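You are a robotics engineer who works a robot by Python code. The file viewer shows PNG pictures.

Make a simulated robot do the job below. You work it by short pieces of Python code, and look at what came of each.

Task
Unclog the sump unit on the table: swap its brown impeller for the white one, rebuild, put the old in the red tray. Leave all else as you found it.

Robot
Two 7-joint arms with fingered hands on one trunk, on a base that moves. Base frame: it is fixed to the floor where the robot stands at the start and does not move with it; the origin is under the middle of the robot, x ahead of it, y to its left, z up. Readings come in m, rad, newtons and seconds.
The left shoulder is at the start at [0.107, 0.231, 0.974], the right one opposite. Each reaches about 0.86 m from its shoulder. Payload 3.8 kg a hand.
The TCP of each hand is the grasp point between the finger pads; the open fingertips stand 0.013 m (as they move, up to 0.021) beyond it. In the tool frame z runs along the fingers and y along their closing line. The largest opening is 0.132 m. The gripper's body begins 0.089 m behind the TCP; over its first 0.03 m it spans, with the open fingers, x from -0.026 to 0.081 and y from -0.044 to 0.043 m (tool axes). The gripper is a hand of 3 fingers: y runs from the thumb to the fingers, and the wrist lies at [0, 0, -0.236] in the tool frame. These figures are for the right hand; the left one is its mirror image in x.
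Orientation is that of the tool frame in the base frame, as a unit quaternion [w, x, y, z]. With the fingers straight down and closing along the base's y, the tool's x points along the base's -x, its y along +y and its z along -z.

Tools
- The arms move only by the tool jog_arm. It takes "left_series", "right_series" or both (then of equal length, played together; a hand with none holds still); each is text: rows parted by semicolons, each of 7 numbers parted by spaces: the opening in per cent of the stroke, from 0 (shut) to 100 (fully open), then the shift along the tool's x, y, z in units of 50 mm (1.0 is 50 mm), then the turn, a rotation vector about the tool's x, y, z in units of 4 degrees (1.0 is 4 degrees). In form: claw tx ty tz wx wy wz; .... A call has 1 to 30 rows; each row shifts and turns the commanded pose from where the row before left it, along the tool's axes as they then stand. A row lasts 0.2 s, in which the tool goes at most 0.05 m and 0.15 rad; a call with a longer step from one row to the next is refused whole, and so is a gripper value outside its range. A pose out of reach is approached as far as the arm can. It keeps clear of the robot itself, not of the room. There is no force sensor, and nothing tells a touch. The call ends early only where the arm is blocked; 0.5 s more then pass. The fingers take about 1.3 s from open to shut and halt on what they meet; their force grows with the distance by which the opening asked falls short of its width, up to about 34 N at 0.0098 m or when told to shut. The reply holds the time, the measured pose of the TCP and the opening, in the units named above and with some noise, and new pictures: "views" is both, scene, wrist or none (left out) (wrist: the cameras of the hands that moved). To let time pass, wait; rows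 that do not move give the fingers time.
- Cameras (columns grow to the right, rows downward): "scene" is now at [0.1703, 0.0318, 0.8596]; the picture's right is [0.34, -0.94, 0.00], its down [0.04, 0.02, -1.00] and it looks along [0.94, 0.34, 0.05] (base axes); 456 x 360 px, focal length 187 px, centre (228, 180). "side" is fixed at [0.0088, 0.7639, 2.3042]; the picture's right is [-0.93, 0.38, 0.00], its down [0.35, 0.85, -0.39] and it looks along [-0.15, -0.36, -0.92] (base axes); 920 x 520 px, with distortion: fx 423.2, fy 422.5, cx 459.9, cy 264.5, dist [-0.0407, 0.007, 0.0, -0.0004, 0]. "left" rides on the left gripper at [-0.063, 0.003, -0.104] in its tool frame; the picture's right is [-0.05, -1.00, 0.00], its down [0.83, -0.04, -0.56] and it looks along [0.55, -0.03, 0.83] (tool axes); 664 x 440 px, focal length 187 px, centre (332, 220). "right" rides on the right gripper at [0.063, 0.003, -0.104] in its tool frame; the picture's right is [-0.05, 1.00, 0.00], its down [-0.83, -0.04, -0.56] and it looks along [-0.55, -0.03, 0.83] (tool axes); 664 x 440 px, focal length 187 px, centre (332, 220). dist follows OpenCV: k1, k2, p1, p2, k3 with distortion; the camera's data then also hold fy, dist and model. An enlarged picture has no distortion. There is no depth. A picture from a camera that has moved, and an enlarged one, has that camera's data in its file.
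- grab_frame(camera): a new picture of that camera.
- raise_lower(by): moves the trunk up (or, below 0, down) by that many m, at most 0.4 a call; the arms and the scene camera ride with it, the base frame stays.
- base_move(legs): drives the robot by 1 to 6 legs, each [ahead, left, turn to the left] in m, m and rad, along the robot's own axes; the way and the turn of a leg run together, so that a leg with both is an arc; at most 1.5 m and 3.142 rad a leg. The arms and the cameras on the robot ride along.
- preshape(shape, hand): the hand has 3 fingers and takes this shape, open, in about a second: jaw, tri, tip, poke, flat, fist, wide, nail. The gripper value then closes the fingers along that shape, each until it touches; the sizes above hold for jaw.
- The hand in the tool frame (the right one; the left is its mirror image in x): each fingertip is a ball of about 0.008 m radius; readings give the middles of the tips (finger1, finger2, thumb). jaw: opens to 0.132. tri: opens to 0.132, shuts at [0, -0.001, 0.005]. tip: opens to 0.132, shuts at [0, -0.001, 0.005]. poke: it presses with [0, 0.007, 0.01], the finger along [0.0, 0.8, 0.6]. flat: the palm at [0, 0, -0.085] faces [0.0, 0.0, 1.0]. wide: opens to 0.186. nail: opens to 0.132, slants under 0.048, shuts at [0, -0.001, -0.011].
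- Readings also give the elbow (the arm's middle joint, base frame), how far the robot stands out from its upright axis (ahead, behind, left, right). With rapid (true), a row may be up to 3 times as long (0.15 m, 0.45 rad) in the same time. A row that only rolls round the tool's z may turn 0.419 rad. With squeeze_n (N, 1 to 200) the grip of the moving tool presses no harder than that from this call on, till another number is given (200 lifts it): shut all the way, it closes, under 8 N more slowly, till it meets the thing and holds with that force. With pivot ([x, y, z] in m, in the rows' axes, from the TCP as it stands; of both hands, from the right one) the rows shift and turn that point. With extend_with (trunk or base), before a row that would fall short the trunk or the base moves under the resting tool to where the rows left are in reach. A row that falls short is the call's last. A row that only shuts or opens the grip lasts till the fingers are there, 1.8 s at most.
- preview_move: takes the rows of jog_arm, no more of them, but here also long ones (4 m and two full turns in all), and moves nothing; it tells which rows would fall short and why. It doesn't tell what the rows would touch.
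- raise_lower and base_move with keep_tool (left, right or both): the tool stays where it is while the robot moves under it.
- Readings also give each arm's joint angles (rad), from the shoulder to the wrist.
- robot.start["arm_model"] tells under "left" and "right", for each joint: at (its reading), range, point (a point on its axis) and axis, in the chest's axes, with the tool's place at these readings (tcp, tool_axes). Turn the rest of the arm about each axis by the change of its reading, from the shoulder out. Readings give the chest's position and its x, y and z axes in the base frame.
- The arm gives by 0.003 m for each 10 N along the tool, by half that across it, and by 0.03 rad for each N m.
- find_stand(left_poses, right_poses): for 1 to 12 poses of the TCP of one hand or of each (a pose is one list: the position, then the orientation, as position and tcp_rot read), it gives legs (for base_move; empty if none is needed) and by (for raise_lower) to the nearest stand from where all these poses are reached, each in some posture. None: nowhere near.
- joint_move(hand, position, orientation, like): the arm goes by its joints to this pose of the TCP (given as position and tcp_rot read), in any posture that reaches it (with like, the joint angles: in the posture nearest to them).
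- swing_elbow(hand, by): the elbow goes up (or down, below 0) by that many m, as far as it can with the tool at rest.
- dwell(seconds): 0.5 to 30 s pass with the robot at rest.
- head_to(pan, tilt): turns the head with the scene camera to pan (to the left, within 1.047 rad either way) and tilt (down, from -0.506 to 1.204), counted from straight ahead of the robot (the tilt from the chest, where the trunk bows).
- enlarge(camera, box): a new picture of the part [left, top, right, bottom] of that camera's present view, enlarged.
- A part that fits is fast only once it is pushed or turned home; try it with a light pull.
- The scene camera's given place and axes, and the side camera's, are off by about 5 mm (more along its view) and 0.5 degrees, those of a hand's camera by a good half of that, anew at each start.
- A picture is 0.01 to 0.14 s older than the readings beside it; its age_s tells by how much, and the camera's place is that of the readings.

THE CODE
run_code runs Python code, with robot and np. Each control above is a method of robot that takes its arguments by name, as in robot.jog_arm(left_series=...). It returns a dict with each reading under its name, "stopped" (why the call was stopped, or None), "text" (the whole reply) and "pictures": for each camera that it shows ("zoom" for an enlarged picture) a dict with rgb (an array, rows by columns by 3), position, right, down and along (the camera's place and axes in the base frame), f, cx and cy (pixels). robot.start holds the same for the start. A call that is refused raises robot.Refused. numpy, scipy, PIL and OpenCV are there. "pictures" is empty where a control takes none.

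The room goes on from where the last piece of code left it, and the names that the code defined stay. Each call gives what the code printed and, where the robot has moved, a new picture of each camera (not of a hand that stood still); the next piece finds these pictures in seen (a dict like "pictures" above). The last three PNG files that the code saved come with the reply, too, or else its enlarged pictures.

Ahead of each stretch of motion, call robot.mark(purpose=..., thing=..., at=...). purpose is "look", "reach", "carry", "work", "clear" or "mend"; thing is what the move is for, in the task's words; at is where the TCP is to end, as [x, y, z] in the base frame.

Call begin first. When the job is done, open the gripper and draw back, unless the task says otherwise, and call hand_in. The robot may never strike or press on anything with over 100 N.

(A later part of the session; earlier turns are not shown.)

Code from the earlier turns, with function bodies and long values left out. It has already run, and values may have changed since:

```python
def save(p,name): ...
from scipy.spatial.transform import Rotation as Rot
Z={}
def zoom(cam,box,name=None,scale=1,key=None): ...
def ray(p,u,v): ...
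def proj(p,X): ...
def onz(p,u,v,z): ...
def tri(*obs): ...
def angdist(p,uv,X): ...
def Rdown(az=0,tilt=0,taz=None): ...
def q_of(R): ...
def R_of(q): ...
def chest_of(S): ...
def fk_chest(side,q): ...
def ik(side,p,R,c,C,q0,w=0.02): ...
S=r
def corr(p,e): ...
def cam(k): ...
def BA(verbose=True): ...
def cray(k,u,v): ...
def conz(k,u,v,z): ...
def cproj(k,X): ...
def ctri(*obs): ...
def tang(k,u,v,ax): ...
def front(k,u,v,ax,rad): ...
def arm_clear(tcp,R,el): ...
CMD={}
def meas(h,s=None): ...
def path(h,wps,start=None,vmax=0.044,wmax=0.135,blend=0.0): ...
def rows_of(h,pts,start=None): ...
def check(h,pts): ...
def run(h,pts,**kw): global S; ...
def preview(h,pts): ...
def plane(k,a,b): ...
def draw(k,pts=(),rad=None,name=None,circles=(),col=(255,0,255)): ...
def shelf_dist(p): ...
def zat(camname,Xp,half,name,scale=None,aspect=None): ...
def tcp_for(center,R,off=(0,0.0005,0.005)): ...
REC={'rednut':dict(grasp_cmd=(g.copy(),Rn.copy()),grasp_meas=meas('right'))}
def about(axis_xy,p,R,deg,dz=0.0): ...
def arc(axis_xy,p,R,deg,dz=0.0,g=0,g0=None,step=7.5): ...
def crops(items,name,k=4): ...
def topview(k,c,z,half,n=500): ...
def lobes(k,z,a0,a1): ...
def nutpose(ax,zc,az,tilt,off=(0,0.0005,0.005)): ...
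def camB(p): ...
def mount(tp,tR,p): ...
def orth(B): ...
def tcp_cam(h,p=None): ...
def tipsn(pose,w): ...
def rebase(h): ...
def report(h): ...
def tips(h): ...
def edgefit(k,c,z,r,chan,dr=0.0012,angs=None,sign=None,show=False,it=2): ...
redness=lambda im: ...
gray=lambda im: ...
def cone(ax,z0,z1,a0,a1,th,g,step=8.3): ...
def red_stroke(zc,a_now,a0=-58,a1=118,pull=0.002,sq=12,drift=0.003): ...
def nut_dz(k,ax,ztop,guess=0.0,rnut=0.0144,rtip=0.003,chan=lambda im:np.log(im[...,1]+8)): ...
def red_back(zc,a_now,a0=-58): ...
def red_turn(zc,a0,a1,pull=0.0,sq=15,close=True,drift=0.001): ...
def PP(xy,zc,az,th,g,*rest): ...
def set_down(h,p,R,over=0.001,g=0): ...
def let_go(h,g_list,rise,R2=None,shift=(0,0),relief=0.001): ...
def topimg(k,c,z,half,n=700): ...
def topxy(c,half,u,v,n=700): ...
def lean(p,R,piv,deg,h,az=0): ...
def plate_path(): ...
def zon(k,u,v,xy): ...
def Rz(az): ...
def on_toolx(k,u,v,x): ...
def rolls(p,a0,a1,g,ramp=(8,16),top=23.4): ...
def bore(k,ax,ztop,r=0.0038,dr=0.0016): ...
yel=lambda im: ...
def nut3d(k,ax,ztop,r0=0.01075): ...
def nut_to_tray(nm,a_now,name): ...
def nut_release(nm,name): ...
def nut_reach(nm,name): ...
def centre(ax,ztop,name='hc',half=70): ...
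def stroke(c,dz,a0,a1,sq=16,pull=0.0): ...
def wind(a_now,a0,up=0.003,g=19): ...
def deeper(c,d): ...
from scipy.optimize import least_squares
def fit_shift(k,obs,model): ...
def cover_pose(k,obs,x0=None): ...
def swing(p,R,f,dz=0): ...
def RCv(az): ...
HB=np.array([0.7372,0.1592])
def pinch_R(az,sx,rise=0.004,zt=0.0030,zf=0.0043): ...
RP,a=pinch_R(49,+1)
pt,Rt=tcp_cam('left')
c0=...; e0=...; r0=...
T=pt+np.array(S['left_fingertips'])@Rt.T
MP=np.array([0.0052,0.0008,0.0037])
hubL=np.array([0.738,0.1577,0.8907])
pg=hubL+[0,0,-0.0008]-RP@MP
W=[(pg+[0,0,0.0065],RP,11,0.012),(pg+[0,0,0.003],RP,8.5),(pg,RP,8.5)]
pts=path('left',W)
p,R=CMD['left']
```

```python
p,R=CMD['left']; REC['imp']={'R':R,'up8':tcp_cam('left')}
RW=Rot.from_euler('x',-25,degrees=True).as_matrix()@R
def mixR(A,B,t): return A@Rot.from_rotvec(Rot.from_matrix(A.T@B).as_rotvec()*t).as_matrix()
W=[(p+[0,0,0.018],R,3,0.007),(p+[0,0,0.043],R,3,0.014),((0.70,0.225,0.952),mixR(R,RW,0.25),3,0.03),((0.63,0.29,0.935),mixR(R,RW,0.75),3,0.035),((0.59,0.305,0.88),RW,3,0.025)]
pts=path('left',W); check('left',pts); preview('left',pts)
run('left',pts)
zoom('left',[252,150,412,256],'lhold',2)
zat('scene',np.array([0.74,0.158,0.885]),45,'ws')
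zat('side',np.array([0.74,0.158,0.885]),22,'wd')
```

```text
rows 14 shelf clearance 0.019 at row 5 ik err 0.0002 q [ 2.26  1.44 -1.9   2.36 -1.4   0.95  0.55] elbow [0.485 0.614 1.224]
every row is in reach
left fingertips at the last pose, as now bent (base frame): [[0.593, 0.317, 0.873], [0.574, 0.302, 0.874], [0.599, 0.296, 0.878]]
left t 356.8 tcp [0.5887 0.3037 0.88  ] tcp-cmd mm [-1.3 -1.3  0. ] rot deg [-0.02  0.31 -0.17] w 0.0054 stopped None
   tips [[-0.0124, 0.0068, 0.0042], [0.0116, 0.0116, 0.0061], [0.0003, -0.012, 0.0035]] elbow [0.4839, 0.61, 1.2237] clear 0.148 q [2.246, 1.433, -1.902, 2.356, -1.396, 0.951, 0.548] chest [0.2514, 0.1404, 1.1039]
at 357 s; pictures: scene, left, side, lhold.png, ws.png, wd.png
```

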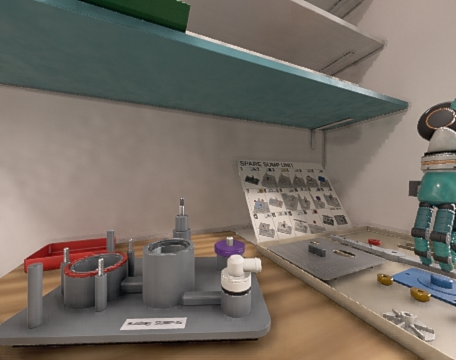

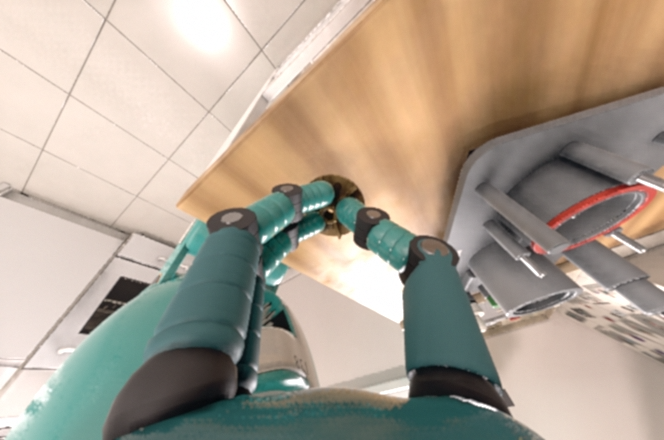

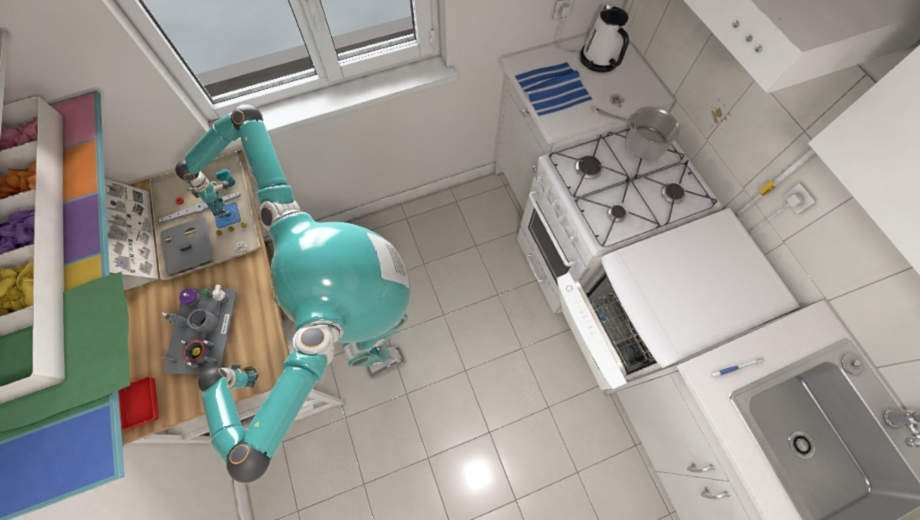

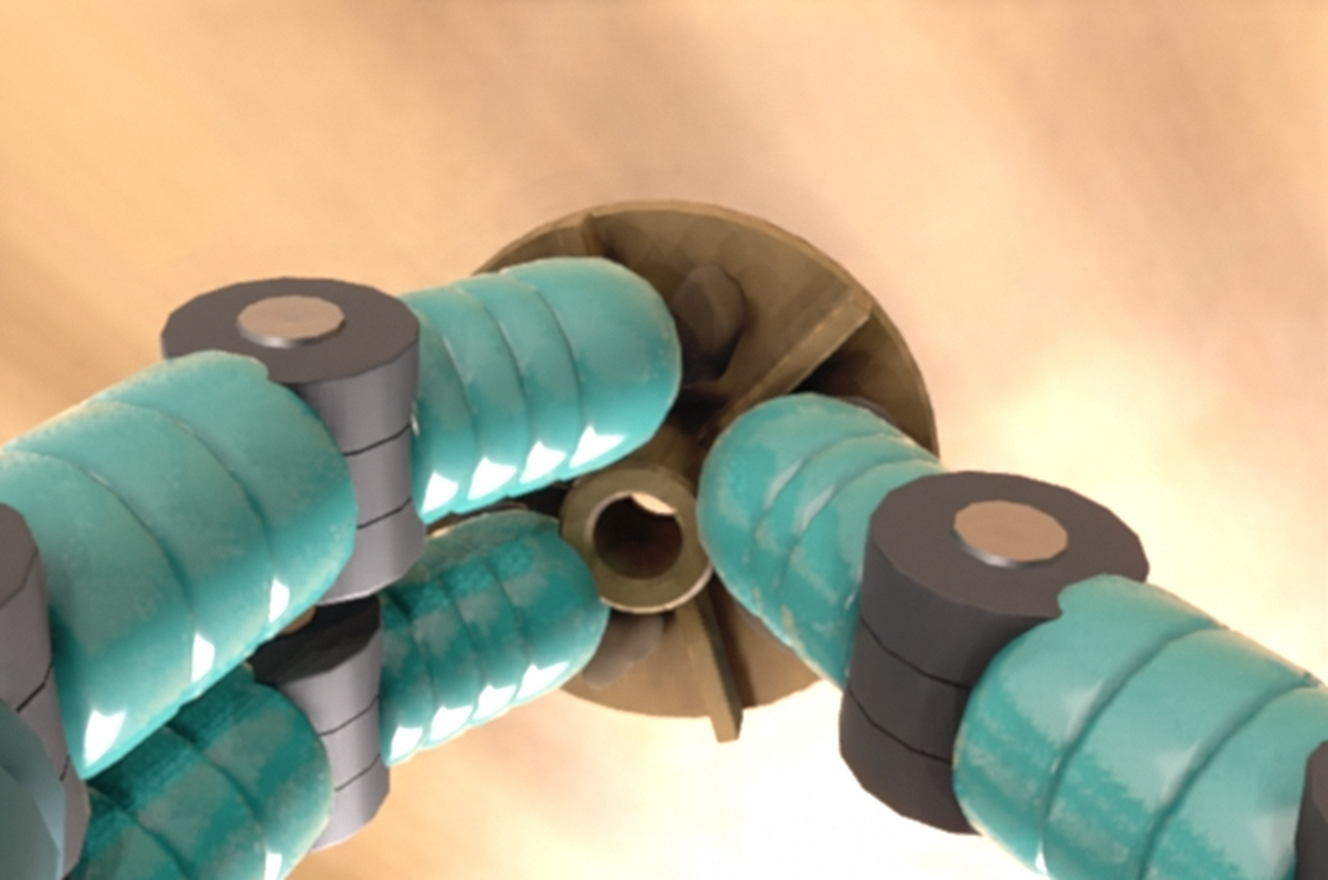

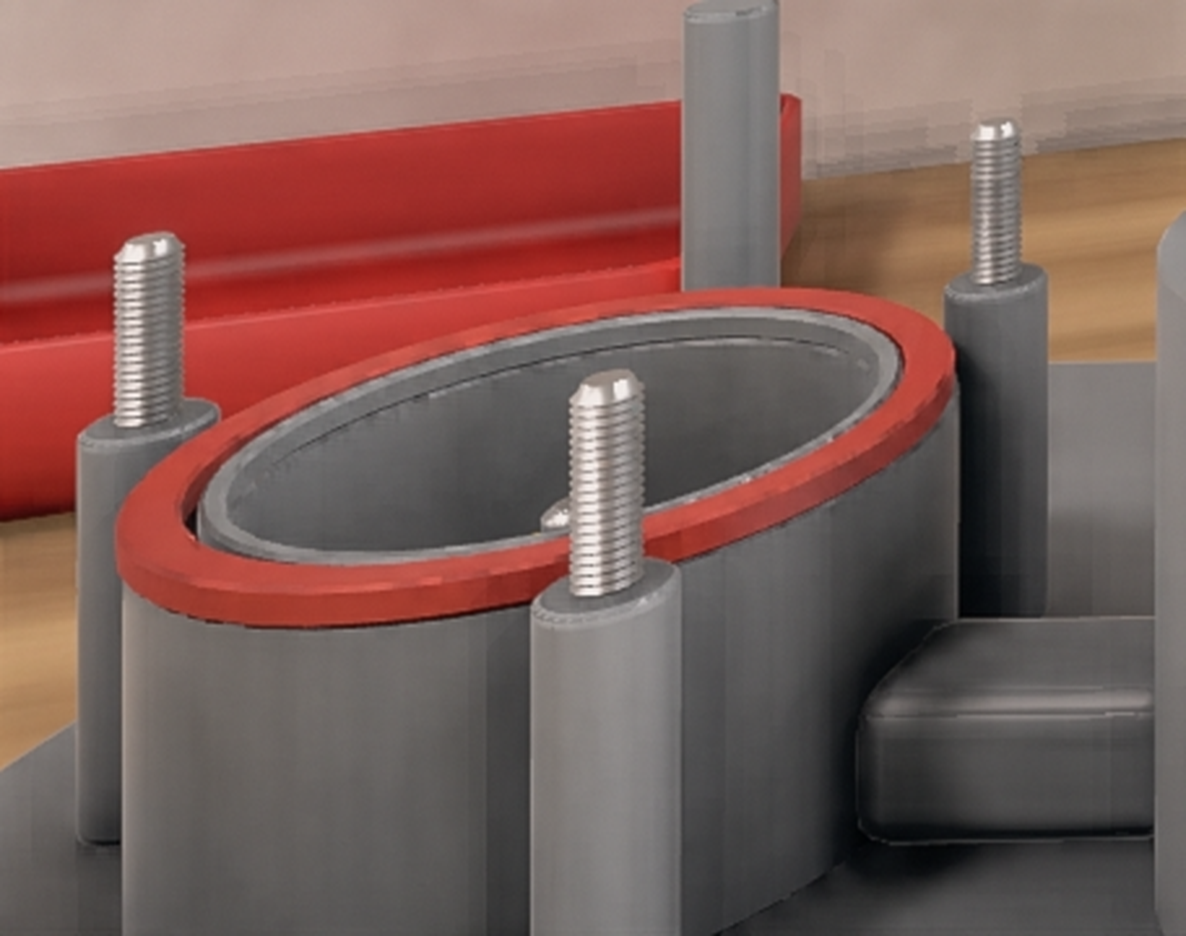

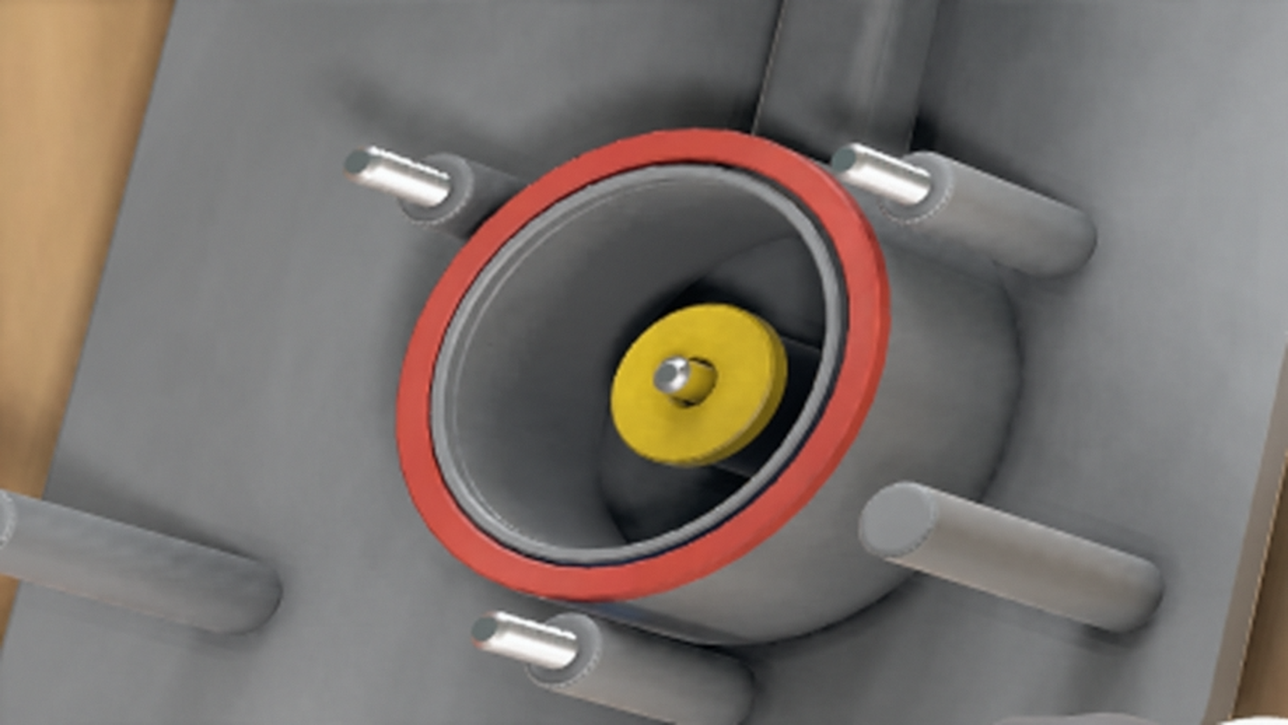

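```python
Z['well_s']=Z['ws']; Z['well_d']=Z['wd']
print('shaft tip',conz('wd',668,376,0.8815),'washer',conz('wd',690,385,0.8745), ctri(('ws',567,505),('wd',668,376)))
RQ,a=pinch_R(49.5,-1); print(a)
MQ=np.array([-0.0052,0.0008,0.0037]); WH=np.array([0.5329,-0.2123,0.8402])
pg=WH+[0,0,-0.0008]-RQ@MQ
robot.mark(purpose="reach",thing="white impeller",at=list(np.round(pg,3)))
rebase('right'); p,R=CMD['right']
W=[((0.545,-0.29,0.888),mixR(R,RQ,0.5),16),(pg+[0,-0.008,0.03],mixR(R,RQ,0.9),12),(pg+[0,0,0.013],RQ,11)]
pts=path('right',W); check('right',pts); preview('right',pts)
run('right',pts); rebase('right')
zoom('right',[252,140,412,246],'rh',2)
zat('scene',WH,36,'s1')
```

```text
shaft tip [0.7386 0.1594 0.8815] washer [0.7391 0.1593 0.8745] (array([0.7379, 0.1602, 0.8824]), array([0.0004, 0.0004]))
[-7.5526  9.6222]
rows 8 shelf clearance 0.169 at row 3 ik err 0.0000 q [ 1.28  1.83 -1.03  2.31  1.77 -1.44 -1.6 ] elbow [ 0.372 -0.404  1.174]
every row is in reach
right fingertips at the last pose, as now bent (base frame): [[0.504, -0.212, 0.857], [0.519, -0.193, 0.854], [0.547, -0.234, 0.85]]
right t 359.0 tcp [ 0.529  -0.2183  0.8571] tcp-cmd mm [-2.  -1.7  0.3] rot deg [-0.01 -0.26  0.13] w 0.0139 stopped None
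   tips [[0.0117, 0.0107, 0.0032], [-0.0118, 0.0112, 0.0024], [0.0, -0.0085, 0.0005]] elbow [0.369, -0.4033, 1.1767] clear 0.189 q [1.246, 1.838, -1.002, 2.313, 1.763, -1.431, -1.607] chest [0.251, 0.1405, 1.1039]
at 359 s; pictures: scene, right, side, rh.png, s1.png
```

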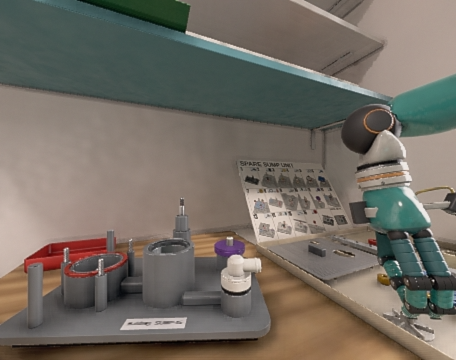

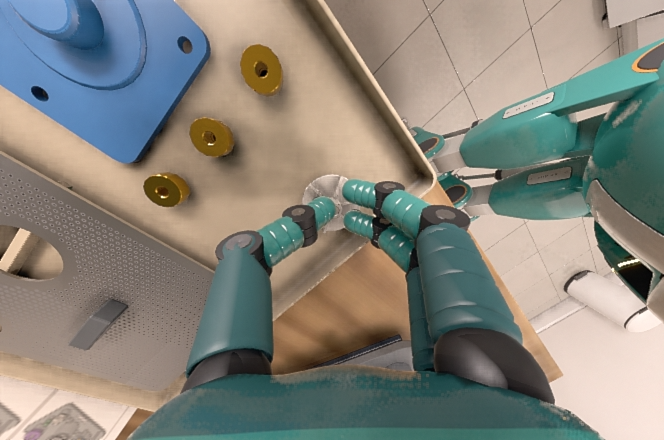

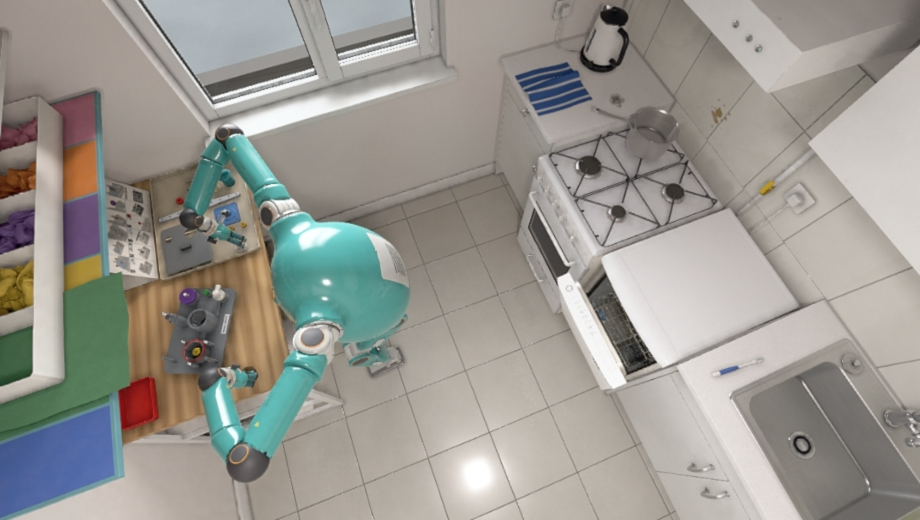

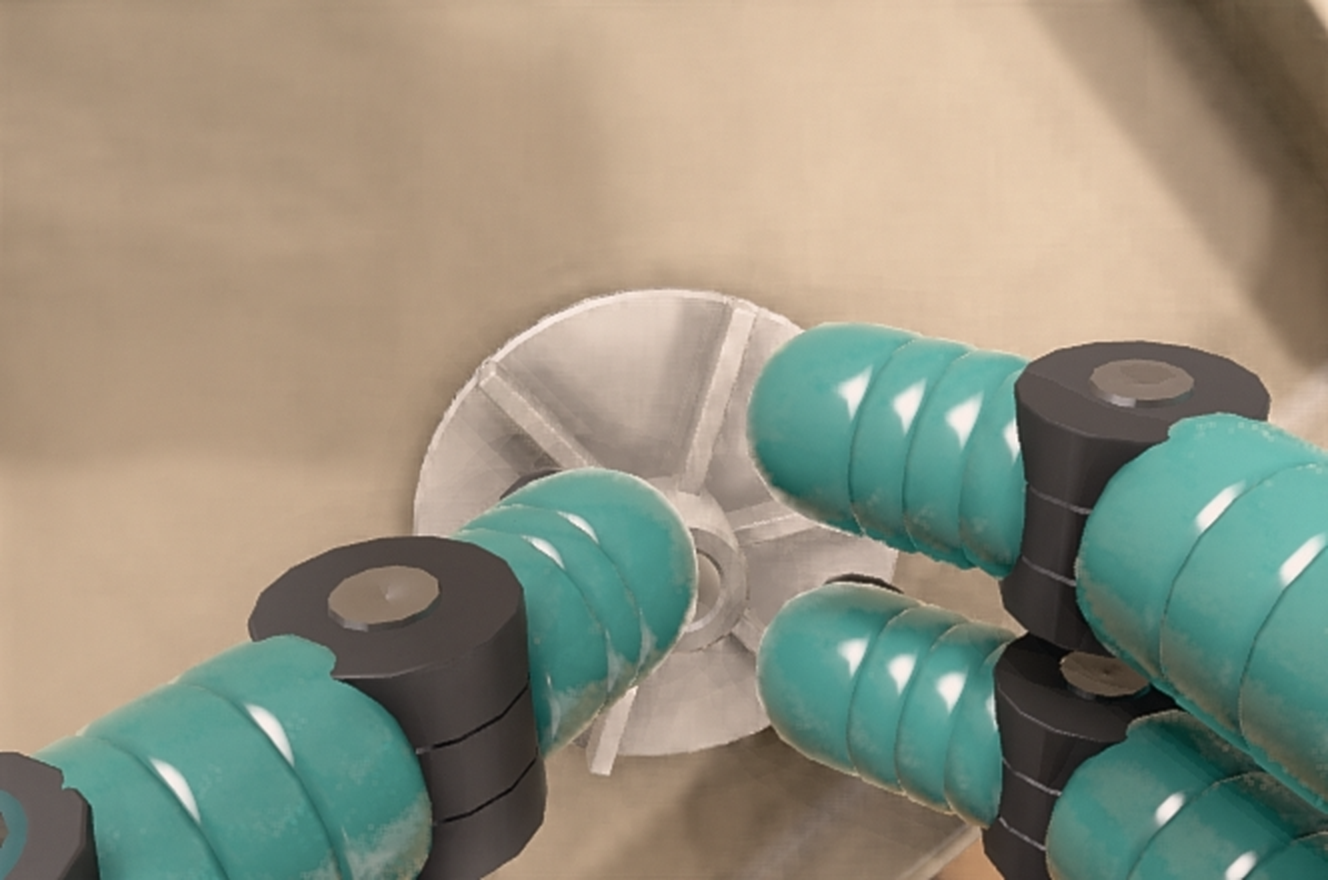

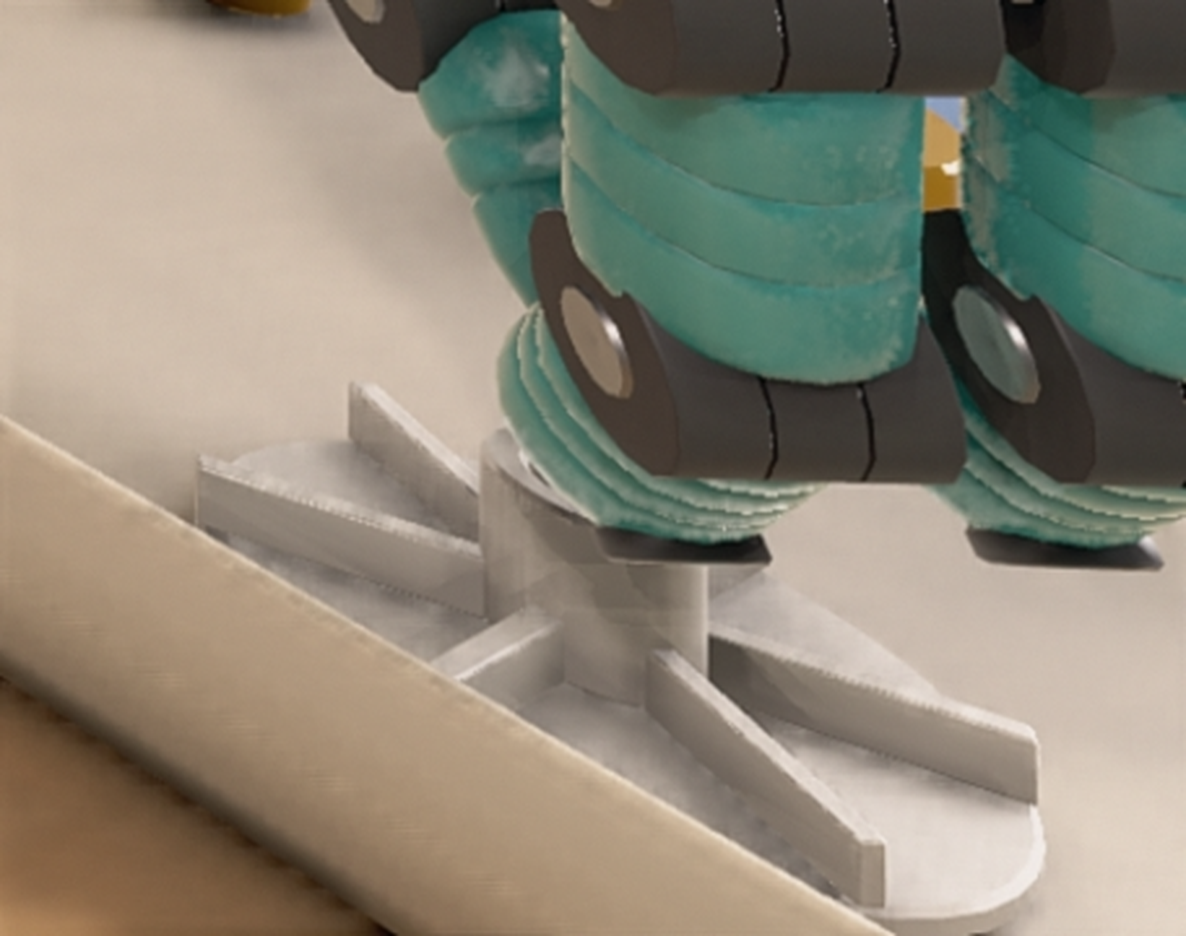

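```python
r=robot.grab_frame(camera='right'); print([k for k in r.keys()]); print(r['text'][:900])
zoom('right',[252,140,412,246],'rh',2)
VM={i:np.array([0.0238*np.cos(np.radians(29.5+60*i)),0.0238*np.sin(np.radians(29.5+60*i)),-0.0083]) for i in range(6)}
for i in range(6): print(i,cproj('rh',WH+VM[i]))
print(cproj('rh',WH))
```

```text
['stopped', 'text', 'taken', 'pictures']
taken
0 [608.3599 770.8935]
1 [836.7598 709.6911]
2 [918.0667 490.3655]
3 [753.0619 311.7414]
4 [495.6438 379.864 ]
5 [433.9805 619.3249]
[688.2138 586.3995]
at 359 s; pictures: rh.png
```

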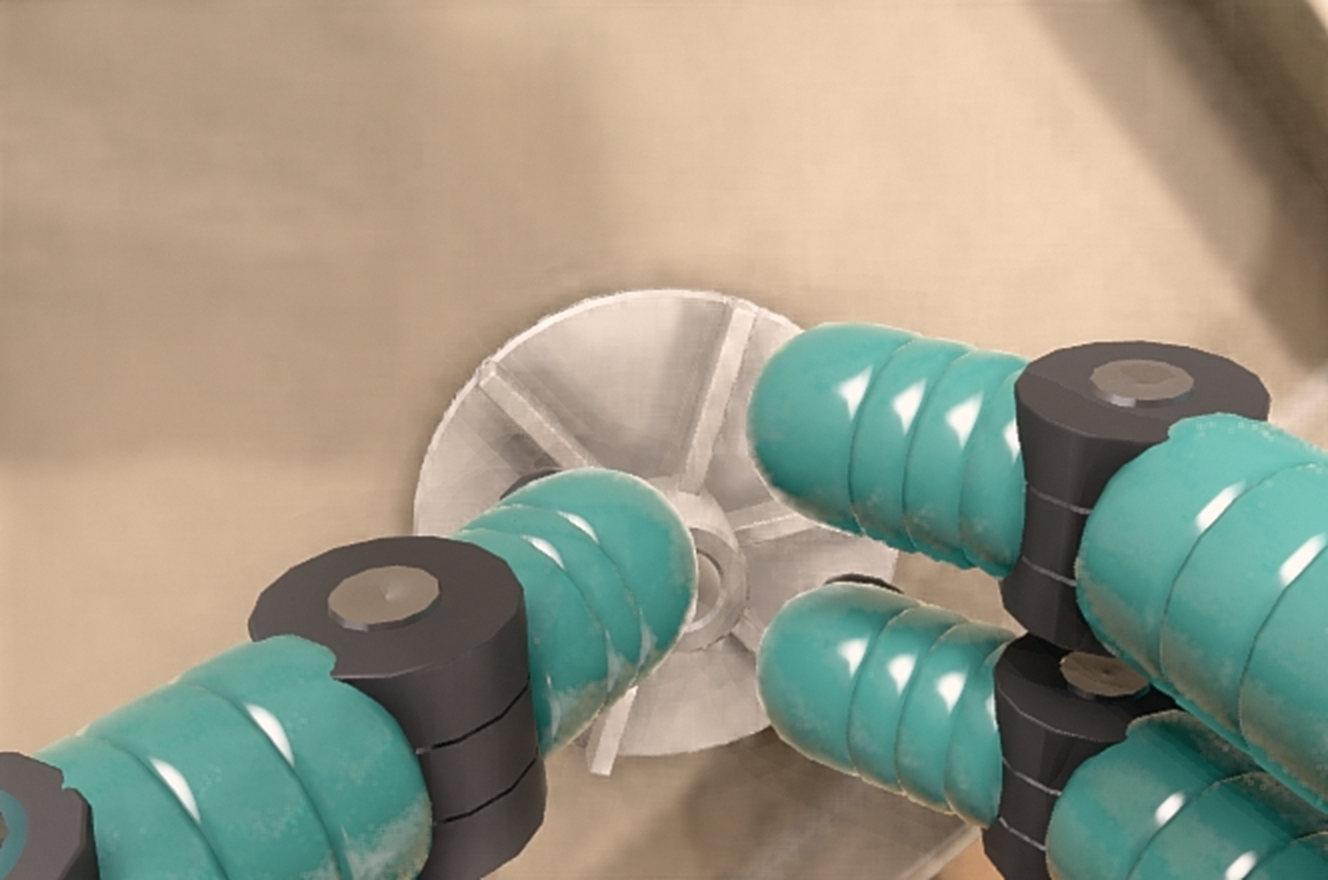

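```python
x,res=fit_shift('rh',{0:(601,772),3:(744,311),4:(487,379)},{i:WH+VM[i] for i in VM}); print(x,res)
hubW=conz('rh',680,587,0.8402); print(hubW, WH+x[:3])
hubW=np.r_[hubW[:2],0.8404]
pg=hubW+[0,0,-0.0008]-RQ@MQ
p,R=CMD['right']
run('right',[(pg+[0,0,0.012],RQ,13.5),(pg+[0,0,0.007],RQ,13.5),(pg+[0,0,0.002],RQ,13.5),(pg,RQ,13.5)])
zoom('right',[252,140,412,246],'rh',2)
zat('scene',WH,36,'s1'); print(tips('right'))
```

```text
[ 0.0005 -0.0007  0.0003  0.001 ] [-0.1 -0.5  0.6 -0.1 -0.5  0.5]
[ 0.5335 -0.2128  0.8402] [ 0.5334 -0.213   0.8405]
right t 360.1 tcp [ 0.5323 -0.2151  0.8448] tcp-cmd mm [0.7 2.  0.8] rot deg [0.27 0.38 0.13] w 0.0181 stopped None
   tips [[0.0116, 0.0178, 0.004], [-0.0113, 0.0171, 0.0055], [-0.0007, -0.0184, 0.0043]] elbow [0.3753, -0.4043, 1.1681] clear 0.195 q [1.229, 1.803, -1.012, 2.292, 1.74, -1.426, -1.602] chest [0.2513, 0.1404, 1.1039]
[[ 0.5108 -0.2124  0.8453]
 [ 0.5254 -0.1956  0.8399]
 [ 0.5455 -0.2266  0.8379]]
at 360 s; pictures: scene, right, side, rh.png, s1.png
```

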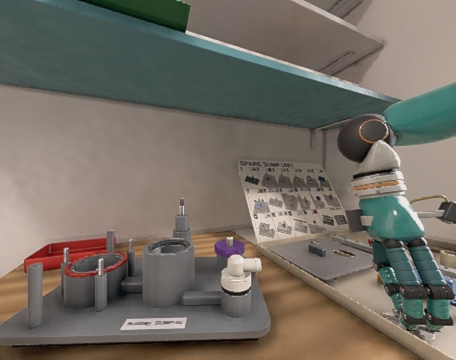

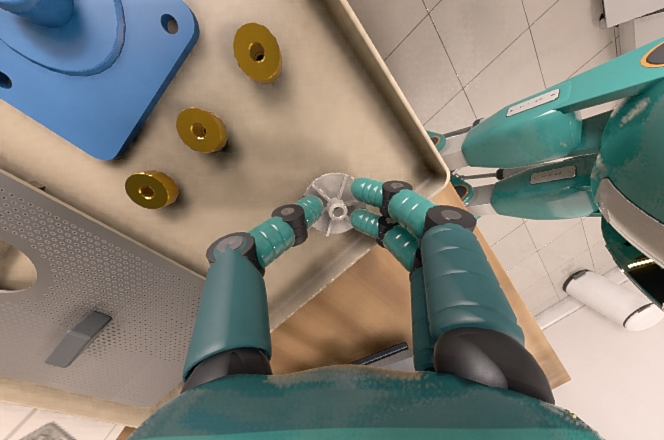

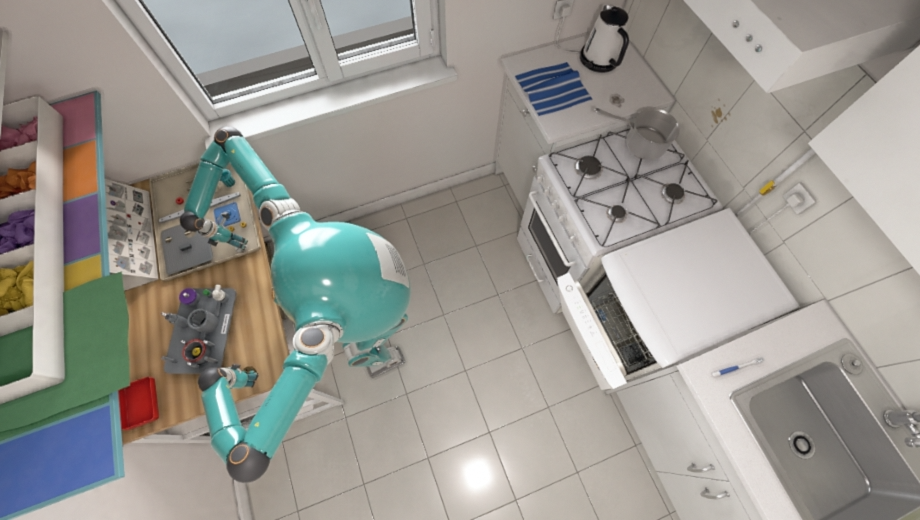

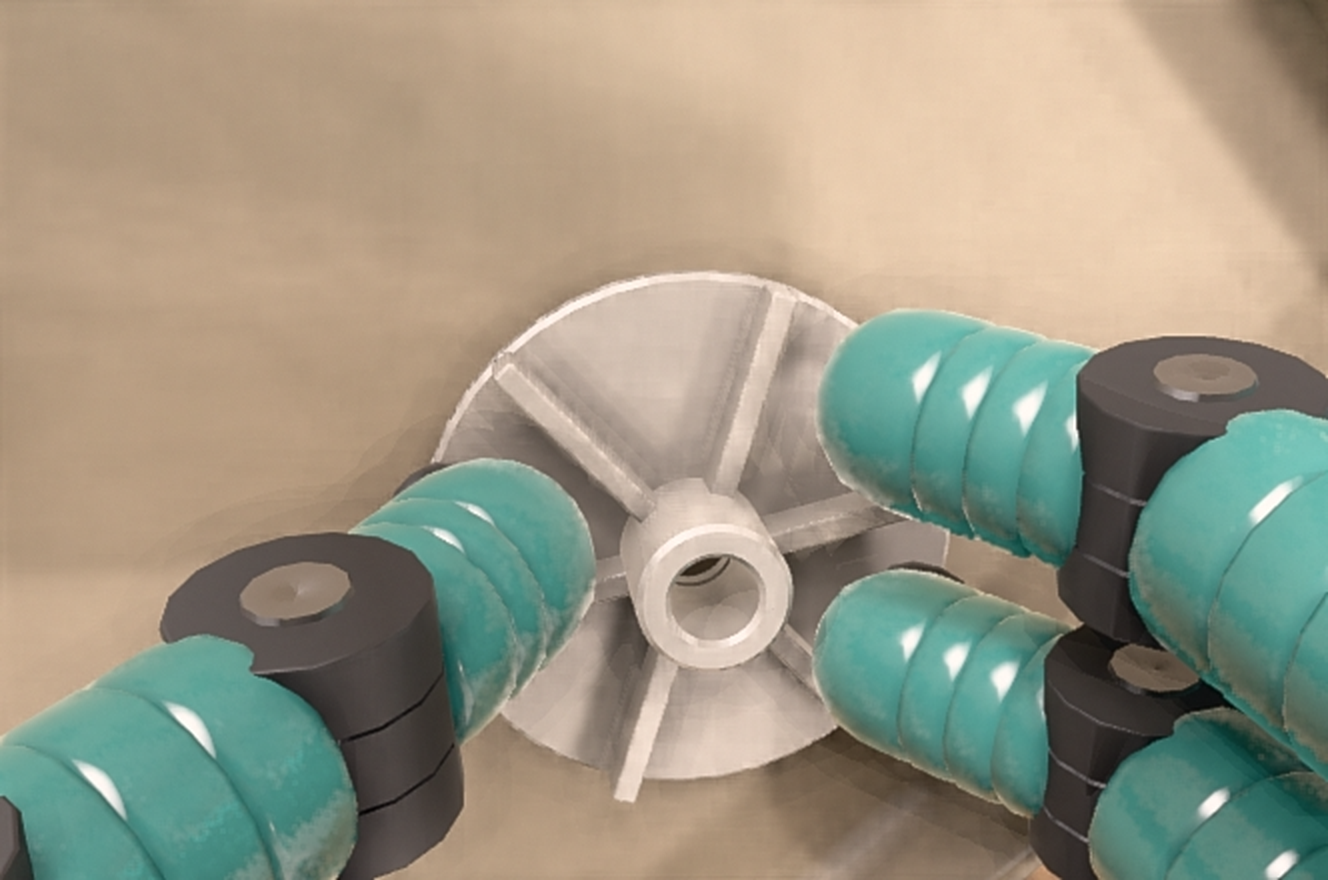

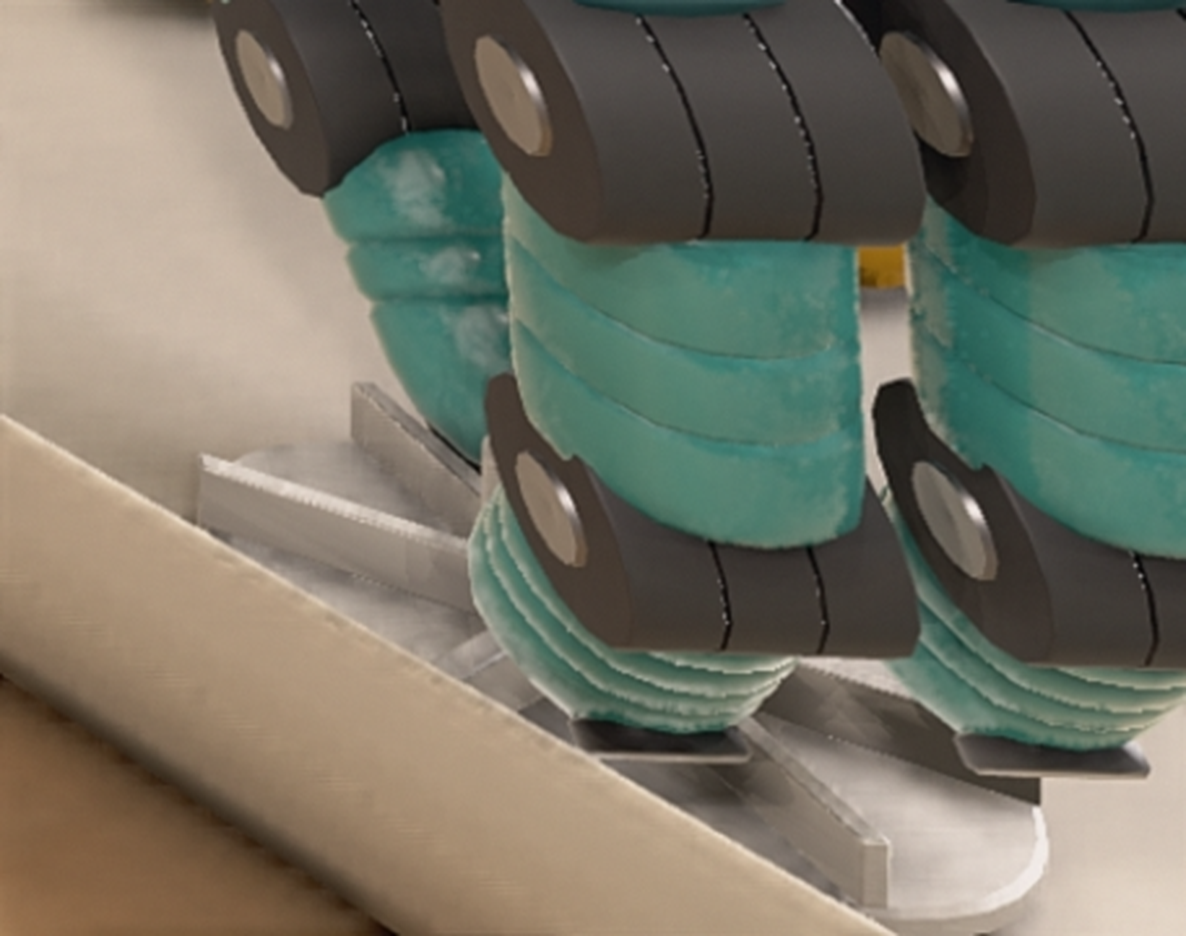

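```python
x,res=fit_shift('rh',{0:(624,799),3:(785,298),4:(505,370)},{i:WH+VM[i] for i in VM}); print(x,res)
pt,Rt=tcp_cam('right'); hub=WH+x[:3]; print('hub in tool',(hub-pt)@Rt,(conz('rh',715,596,hub[2])-pt)@Rt)
CMD['right']=(pt,Rt)
pg=hub+[0,0,-0.0012]-RQ@MQ; print('move',pg-pt)
assert np.linalg.norm(pg-pt)<0.003
run('right',[(pg,RQ,13.5),(pg,RQ,3),(pg,RQ,3)],squeeze_n=10)
zoom('right',[252,140,412,246],'rh0',2); REC['white']={'grasp':tcp_cam('right')}
robot.mark(purpose="carry",thing="white impeller",at=[0.736,0.155,0.895])
run('right',path('right',[(pg+[0,0,0.012],RQ,3,0.004)]))
zoom('right',[252,140,412,246],'rh',2)
zat('scene',WH+[0,0,0.008],36,'s1')
```

```text
[ 0.0002  0.0011 -0.0003 -0.0048] [-0.5 -1.   1.3 -0.6 -0.9  1.5]
hub in tool [-0.0043  0.0012  0.0045] [-0.0041  0.0011  0.0045]
move [-0.0011 -0.0004 -0.0017]
right t 361.8 tcp [ 0.5316 -0.2153  0.8436] tcp-cmd mm [0.4 0.2 0.6] rot deg [ 0.18 -0.18  0.1 ] w 0.0073 stopped None
   tips [[0.012, 0.0079, 0.0038], [-0.0126, 0.0117, 0.0051], [-0.0003, -0.0114, 0.0031]] elbow [0.377, -0.4045, 1.1677] clear 0.197 q [1.225, 1.805, -1.014, 2.299, 1.73, -1.417, -1.595] chest [0.2512, 0.1405, 1.1039]
right t 362.7 tcp [ 0.5307 -0.2139  0.8555] tcp-cmd mm [-0.5  1.6  0.5] rot deg [ 0.19 -0.27  0.04] w 0.0062 stopped None
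   tips [[0.0116, 0.0068, 0.0041], [-0.0126, 0.0117, 0.0051], [0.0, -0.0107, 0.0044]] elbow [0.372, -0.4026, 1.1689] clear 0.189 q [1.243, 1.824, -0.995, 2.309, 1.759, -1.436, -1.599] chest [0.2512, 0.1405, 1.1039]
at 363 s; pictures: scene, right, side, rh0.png, rh.png, s1.png
```

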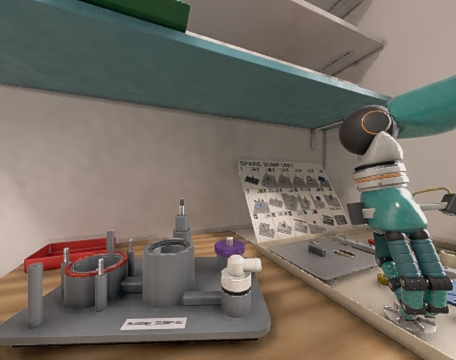

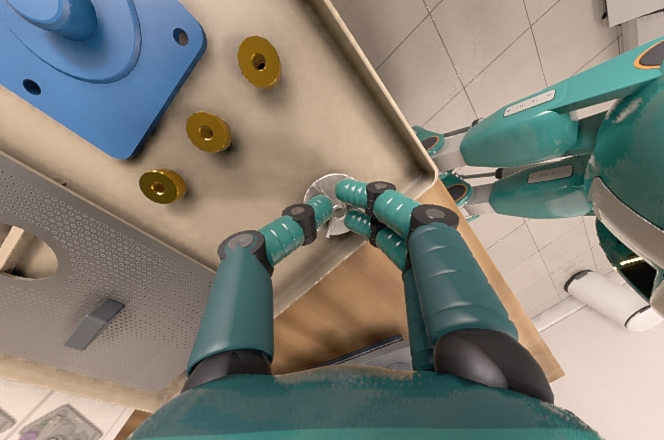

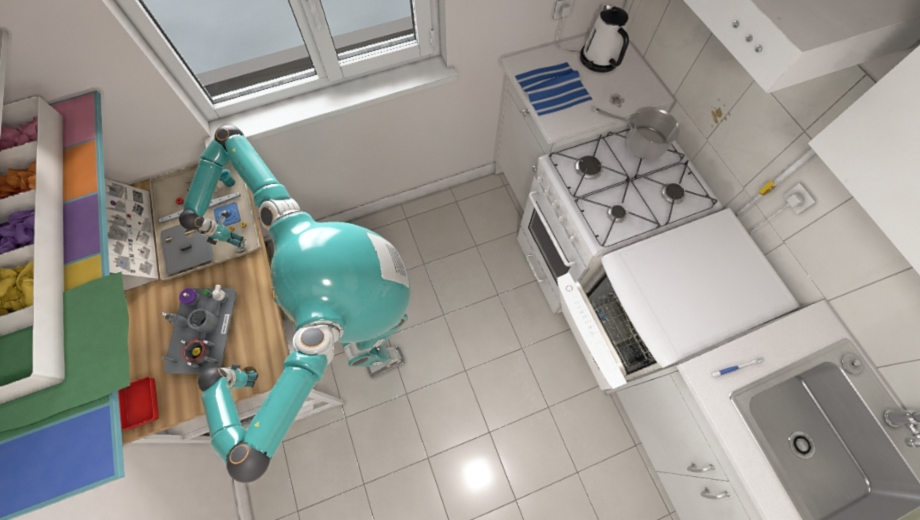

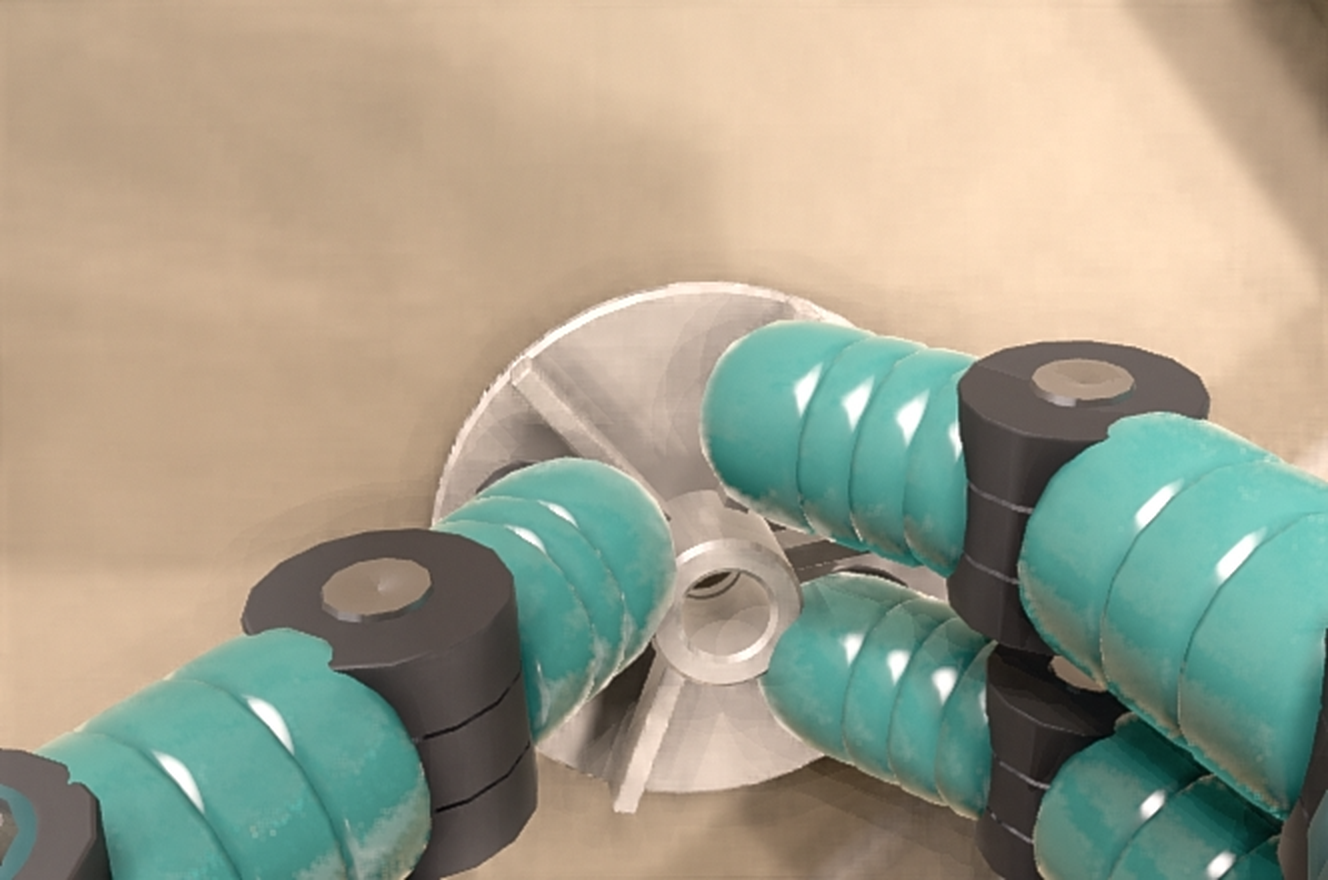

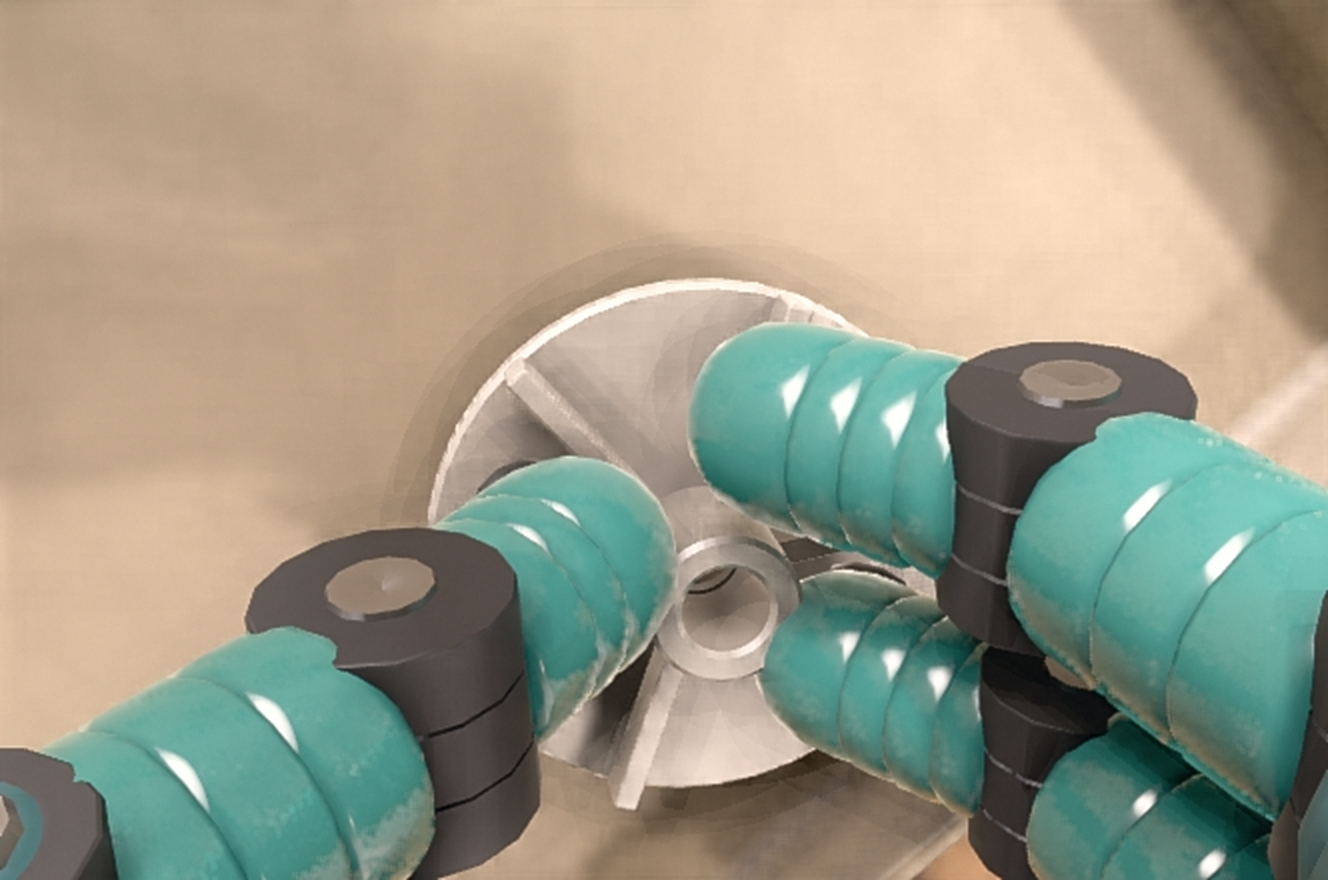

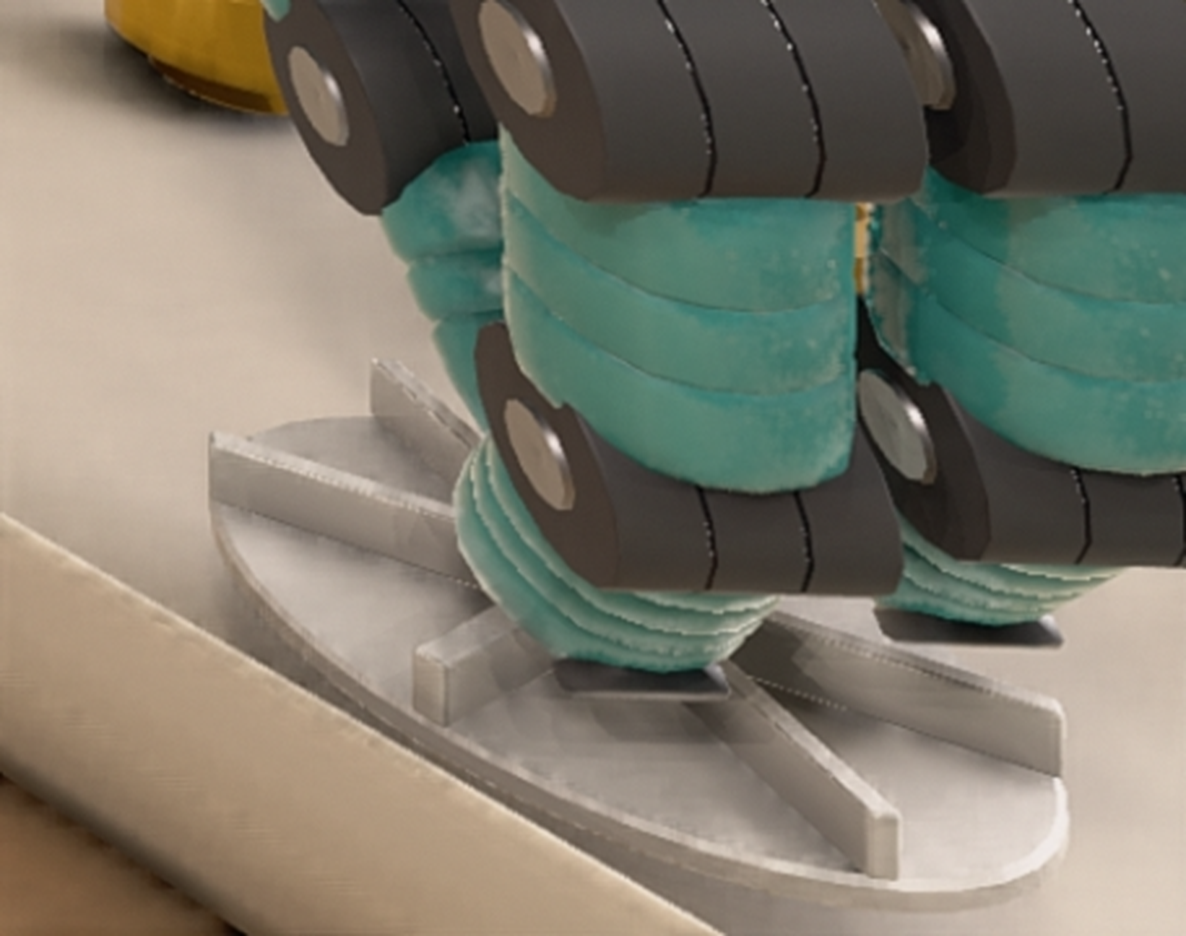

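```python
pt,Rt=tcp_cam('right'); CMD['right']=(pt,Rt)
HT=np.array([-0.0053,0.0018,0.003]); WELL=np.array([0.7376,0.1588])
pw=np.r_[WELL,0.8907]-RQ@HT; print(pw)
W=[(pt+[0.005,0.005,0.03],RQ,3,0.02),((0.59,-0.11,0.945),RQ,3),((0.66,0.03,0.958),RQ,3),(pw+[-0.01,-0.018,0.058],RQ,3),(pw+[0,0,0.045],RQ,3,0.025),(pw+[0,0,0.022],RQ,3,0.012)]
pts=path('right',W); check('right',pts)
run('right',pts); rebase('right')
zoom('right',[232,120,432,253],'rh',2)
zat('scene',np.array([0.737,0.16,0.90]),45,'s1')
```

```text
[0.7362 0.1537 0.8943]
rows 15 shelf clearance 0.027 at row 9 ik err 0.0001 q [ 1.92  0.47 -1.13  1.15  1.66 -1.84 -1.31] elbow [ 0.622 -0.084  1.109]
right t 366.2 tcp [0.7393 0.1527 0.9137] tcp-cmd mm [ 3.1 -1.  -2.6] rot deg [-0.42  0.05 -0.41] w 0.0054 stopped None
   tips [[0.0116, 0.0068, 0.0041], [-0.0114, 0.0109, 0.0053], [0.0, -0.0107, 0.0044]] elbow [0.6216, -0.0861, 1.1327] clear 0.069 q [1.969, 0.489, -1.258, 1.14, 1.751, -1.759, -1.33] chest [0.2505, 0.1407, 1.1079]
at 366 s; pictures: scene, right, side, rh.png, s1.png
```

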